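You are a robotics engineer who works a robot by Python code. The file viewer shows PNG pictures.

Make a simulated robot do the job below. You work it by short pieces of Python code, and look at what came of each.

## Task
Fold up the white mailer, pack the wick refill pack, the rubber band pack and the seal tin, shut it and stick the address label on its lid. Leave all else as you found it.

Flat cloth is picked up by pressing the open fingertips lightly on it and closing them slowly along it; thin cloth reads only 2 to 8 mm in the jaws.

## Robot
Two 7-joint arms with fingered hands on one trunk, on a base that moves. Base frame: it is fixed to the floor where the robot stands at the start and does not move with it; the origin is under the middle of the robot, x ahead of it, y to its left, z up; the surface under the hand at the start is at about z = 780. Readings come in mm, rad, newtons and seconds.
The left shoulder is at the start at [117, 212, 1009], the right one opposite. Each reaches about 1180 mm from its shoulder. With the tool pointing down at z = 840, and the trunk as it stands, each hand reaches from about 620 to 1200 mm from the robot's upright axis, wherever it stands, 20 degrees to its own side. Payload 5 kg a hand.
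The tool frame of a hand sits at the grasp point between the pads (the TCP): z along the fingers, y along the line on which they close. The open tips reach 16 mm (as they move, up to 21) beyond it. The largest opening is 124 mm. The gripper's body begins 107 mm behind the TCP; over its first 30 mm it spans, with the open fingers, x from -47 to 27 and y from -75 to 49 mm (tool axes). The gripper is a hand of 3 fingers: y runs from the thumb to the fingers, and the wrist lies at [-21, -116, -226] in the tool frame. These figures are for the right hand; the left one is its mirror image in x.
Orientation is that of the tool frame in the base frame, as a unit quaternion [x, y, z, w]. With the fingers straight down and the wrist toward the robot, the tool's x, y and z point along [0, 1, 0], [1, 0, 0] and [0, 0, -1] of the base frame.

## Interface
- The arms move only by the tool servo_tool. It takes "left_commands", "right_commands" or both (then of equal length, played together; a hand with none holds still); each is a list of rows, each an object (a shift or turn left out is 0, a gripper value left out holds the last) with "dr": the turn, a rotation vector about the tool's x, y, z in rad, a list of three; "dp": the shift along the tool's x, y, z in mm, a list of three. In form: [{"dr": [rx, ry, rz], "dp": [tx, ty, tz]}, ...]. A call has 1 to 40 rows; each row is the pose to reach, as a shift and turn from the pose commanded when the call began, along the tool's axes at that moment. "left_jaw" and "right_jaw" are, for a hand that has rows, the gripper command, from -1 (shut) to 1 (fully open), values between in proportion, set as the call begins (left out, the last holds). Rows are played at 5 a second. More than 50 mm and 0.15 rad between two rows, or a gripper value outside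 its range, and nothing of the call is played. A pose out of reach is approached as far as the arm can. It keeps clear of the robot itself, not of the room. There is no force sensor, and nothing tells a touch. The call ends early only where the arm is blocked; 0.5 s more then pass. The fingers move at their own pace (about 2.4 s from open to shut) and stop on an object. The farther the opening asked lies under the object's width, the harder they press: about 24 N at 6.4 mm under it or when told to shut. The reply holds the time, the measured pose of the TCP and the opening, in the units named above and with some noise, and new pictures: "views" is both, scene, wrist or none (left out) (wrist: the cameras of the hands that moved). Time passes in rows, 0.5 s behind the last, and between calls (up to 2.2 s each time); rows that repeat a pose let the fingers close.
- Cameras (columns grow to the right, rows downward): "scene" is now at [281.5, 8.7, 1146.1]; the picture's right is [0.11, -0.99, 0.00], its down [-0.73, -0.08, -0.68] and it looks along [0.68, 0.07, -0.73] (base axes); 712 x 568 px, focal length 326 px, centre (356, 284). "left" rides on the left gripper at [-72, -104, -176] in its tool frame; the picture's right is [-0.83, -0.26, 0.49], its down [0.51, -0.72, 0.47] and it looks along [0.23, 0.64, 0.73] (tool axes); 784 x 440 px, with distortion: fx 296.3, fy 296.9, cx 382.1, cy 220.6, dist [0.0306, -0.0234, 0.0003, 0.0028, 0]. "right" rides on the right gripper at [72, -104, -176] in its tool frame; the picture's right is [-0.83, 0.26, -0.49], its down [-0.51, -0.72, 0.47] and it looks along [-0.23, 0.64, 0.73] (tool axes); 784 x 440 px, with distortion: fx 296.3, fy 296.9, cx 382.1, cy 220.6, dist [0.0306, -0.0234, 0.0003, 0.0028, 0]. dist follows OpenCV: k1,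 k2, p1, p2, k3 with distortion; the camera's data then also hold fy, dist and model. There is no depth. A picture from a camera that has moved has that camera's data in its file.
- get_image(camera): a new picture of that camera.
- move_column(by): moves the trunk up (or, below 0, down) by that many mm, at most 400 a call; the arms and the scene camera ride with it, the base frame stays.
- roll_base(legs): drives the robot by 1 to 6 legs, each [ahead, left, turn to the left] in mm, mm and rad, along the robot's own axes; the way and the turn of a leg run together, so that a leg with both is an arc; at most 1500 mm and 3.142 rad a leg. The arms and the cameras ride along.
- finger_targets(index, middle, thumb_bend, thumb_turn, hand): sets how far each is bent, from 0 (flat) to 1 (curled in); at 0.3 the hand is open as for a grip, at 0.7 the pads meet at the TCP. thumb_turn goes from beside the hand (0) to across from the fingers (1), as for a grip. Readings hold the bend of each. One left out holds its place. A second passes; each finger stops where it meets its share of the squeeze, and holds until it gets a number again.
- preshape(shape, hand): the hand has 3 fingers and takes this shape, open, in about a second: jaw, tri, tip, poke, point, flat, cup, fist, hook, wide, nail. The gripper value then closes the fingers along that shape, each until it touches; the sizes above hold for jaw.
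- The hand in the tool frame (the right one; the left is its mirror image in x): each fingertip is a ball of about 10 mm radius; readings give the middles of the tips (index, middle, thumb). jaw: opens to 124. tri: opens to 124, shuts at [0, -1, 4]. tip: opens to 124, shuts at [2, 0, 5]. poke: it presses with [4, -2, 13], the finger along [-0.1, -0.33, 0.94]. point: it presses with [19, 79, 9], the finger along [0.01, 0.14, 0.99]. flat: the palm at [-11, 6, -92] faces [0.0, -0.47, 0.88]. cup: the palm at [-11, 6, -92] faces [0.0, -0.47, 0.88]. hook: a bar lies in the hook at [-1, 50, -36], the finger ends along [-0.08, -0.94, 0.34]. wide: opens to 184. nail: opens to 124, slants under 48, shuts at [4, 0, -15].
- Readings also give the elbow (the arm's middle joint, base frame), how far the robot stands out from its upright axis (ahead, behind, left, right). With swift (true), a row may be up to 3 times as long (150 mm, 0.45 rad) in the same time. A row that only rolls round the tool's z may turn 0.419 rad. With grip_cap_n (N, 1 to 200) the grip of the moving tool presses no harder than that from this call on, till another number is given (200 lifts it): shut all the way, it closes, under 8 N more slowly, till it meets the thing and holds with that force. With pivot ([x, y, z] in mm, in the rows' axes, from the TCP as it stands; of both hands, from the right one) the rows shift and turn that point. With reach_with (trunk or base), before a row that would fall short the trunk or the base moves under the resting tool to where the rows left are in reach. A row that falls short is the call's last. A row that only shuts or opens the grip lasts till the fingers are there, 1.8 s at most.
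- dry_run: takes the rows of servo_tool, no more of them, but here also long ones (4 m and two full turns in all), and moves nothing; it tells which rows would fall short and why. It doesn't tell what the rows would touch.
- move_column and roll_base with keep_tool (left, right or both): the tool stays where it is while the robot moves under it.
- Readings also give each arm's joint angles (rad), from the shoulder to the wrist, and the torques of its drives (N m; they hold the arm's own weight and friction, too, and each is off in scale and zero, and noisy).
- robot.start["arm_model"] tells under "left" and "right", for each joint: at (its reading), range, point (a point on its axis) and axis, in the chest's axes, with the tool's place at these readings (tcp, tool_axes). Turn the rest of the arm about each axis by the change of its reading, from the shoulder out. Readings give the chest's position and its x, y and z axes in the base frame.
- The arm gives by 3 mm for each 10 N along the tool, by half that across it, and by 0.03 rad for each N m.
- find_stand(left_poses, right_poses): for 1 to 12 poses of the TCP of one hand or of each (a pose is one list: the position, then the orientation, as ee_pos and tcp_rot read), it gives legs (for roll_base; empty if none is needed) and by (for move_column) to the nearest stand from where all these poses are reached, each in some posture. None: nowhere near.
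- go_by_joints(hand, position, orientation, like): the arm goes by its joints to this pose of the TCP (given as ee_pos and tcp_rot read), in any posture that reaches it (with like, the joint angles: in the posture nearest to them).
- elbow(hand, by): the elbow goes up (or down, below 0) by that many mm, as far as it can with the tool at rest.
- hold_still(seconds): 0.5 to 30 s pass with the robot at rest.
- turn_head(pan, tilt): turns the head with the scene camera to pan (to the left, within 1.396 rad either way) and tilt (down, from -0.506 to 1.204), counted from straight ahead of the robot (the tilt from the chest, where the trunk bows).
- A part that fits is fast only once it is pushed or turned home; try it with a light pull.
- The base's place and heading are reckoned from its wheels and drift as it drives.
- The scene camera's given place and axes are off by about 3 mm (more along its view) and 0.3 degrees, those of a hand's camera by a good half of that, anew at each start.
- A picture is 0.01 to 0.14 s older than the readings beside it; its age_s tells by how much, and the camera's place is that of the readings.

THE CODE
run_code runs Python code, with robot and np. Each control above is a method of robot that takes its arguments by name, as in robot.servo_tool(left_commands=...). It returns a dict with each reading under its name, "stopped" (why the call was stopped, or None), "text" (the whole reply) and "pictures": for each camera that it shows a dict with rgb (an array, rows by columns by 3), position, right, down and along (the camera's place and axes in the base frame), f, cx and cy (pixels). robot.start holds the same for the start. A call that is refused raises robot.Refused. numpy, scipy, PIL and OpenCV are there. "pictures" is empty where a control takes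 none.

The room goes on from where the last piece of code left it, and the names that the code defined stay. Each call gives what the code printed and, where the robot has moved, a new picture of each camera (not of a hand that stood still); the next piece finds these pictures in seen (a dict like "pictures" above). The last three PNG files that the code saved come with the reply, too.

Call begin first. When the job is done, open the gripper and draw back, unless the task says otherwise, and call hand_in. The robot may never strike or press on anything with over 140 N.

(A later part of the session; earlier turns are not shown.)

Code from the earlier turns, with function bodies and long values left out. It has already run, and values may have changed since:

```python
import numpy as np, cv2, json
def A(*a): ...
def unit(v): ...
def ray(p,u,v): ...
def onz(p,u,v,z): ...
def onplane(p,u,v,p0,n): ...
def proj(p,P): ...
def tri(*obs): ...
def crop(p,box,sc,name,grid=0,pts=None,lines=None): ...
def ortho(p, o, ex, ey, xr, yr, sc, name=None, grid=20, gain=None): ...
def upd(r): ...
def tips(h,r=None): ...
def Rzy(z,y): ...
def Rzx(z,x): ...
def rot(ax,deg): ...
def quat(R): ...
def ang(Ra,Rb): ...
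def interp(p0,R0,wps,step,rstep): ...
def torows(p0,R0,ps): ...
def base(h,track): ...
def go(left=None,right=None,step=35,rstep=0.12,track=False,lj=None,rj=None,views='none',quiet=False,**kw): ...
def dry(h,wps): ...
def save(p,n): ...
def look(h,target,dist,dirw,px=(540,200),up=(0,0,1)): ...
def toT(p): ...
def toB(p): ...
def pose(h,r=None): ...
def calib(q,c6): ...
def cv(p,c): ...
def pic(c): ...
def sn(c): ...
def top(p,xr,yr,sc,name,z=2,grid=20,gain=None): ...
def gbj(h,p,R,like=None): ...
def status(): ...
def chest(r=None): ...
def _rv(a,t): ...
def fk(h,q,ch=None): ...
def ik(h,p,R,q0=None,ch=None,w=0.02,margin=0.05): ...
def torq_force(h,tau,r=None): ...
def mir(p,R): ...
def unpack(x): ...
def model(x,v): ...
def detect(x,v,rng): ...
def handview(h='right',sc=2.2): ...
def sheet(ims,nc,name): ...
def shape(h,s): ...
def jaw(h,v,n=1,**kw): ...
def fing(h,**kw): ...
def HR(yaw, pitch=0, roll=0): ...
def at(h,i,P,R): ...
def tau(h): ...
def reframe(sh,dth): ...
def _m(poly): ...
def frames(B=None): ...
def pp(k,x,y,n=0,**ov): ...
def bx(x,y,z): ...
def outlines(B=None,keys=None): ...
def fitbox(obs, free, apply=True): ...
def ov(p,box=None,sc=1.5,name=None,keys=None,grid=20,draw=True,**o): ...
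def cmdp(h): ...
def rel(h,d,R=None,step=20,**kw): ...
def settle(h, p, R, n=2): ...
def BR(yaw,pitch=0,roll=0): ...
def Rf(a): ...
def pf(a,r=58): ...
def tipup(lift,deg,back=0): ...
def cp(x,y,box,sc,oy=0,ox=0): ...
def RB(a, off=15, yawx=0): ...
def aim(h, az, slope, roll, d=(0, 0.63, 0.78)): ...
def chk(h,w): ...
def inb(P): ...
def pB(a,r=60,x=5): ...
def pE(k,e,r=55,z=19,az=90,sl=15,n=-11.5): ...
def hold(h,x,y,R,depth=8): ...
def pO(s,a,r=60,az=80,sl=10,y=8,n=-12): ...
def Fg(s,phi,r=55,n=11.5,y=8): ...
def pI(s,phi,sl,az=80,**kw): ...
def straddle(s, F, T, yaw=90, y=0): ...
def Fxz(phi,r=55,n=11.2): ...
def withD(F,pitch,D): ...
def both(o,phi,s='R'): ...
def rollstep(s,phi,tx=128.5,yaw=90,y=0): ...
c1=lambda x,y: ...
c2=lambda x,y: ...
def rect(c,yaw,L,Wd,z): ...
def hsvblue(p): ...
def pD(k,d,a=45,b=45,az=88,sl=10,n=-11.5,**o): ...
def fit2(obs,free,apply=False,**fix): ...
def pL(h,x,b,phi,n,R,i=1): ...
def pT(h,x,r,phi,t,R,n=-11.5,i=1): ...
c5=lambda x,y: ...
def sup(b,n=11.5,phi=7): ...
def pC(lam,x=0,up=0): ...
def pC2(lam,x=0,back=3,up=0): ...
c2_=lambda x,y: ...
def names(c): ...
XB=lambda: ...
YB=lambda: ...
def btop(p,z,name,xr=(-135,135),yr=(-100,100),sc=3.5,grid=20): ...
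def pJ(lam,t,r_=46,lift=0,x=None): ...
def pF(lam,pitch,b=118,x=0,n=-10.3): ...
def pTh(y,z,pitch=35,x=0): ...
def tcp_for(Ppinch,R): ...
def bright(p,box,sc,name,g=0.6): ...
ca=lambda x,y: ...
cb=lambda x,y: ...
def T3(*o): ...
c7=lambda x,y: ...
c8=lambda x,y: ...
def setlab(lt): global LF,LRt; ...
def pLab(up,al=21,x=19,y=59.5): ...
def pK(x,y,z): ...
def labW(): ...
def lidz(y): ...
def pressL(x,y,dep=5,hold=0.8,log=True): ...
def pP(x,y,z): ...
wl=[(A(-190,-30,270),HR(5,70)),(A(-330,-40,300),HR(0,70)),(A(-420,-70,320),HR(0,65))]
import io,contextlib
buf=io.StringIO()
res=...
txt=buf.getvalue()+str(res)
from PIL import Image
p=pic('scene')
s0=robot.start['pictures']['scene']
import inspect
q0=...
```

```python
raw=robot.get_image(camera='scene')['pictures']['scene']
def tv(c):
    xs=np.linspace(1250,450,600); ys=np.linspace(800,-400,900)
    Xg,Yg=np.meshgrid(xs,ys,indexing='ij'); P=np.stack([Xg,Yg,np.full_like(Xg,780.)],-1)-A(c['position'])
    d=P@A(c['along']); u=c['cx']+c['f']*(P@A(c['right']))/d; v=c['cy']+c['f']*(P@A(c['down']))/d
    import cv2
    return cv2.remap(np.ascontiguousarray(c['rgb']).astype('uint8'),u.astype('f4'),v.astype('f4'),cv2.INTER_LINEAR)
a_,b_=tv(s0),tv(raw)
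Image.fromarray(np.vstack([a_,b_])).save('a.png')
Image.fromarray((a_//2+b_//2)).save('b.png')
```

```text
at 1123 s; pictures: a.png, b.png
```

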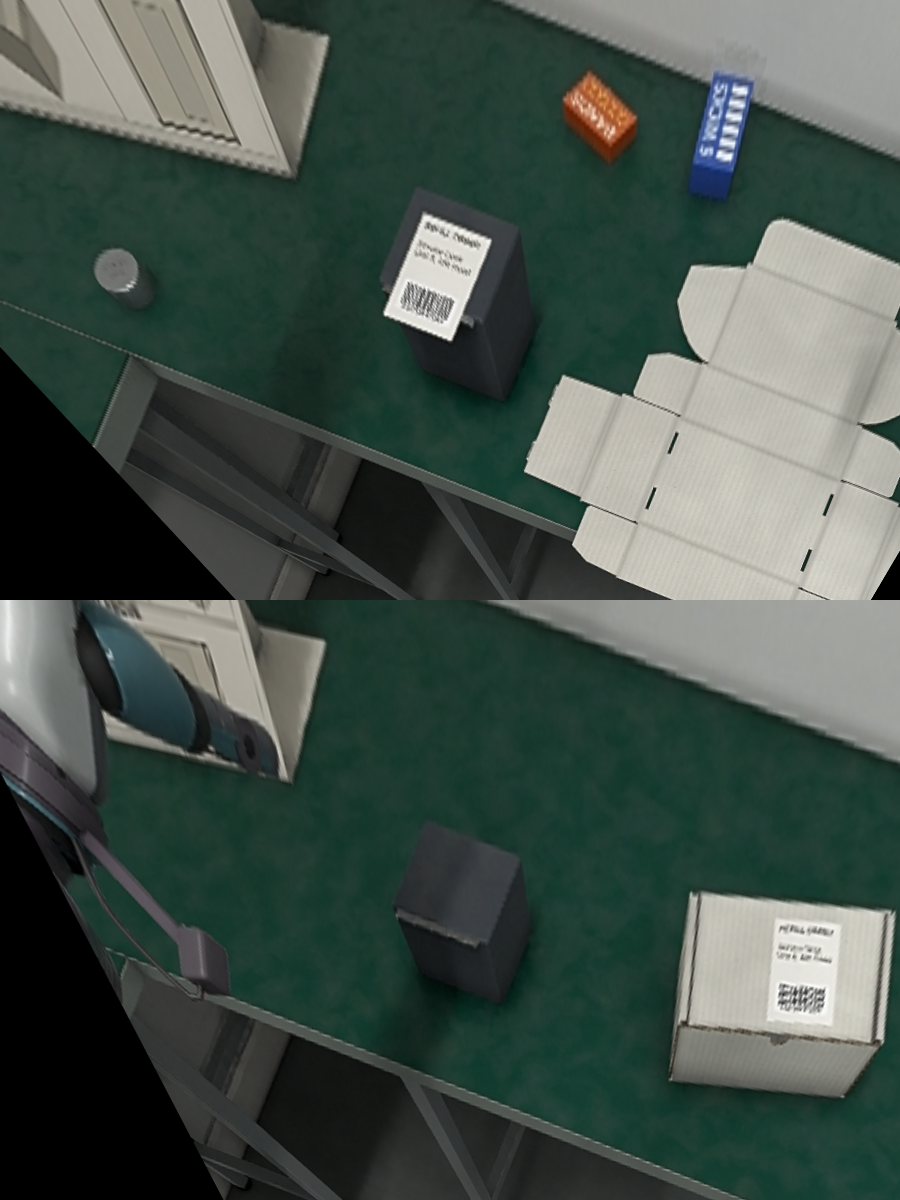

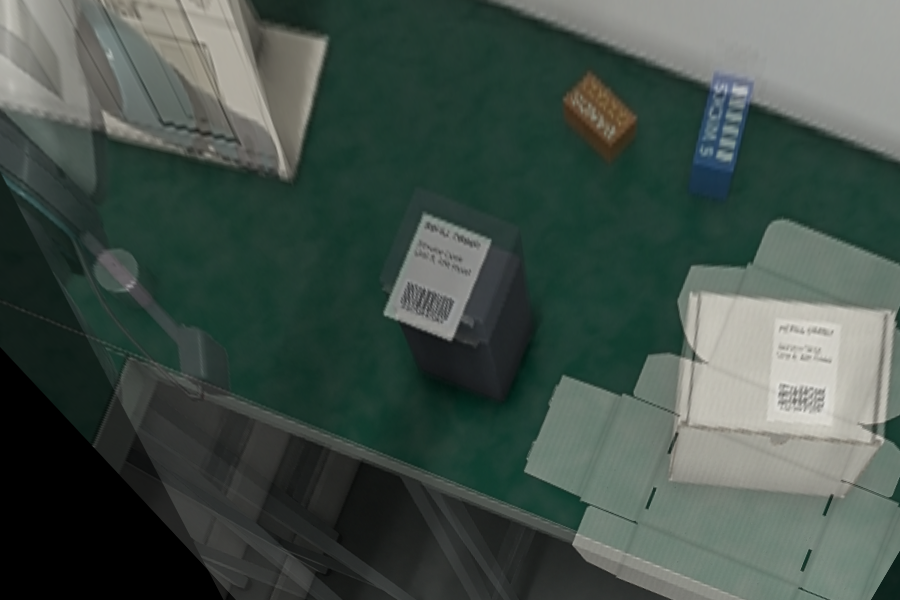

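Request:
hand_in()

```text
Handed in.
```

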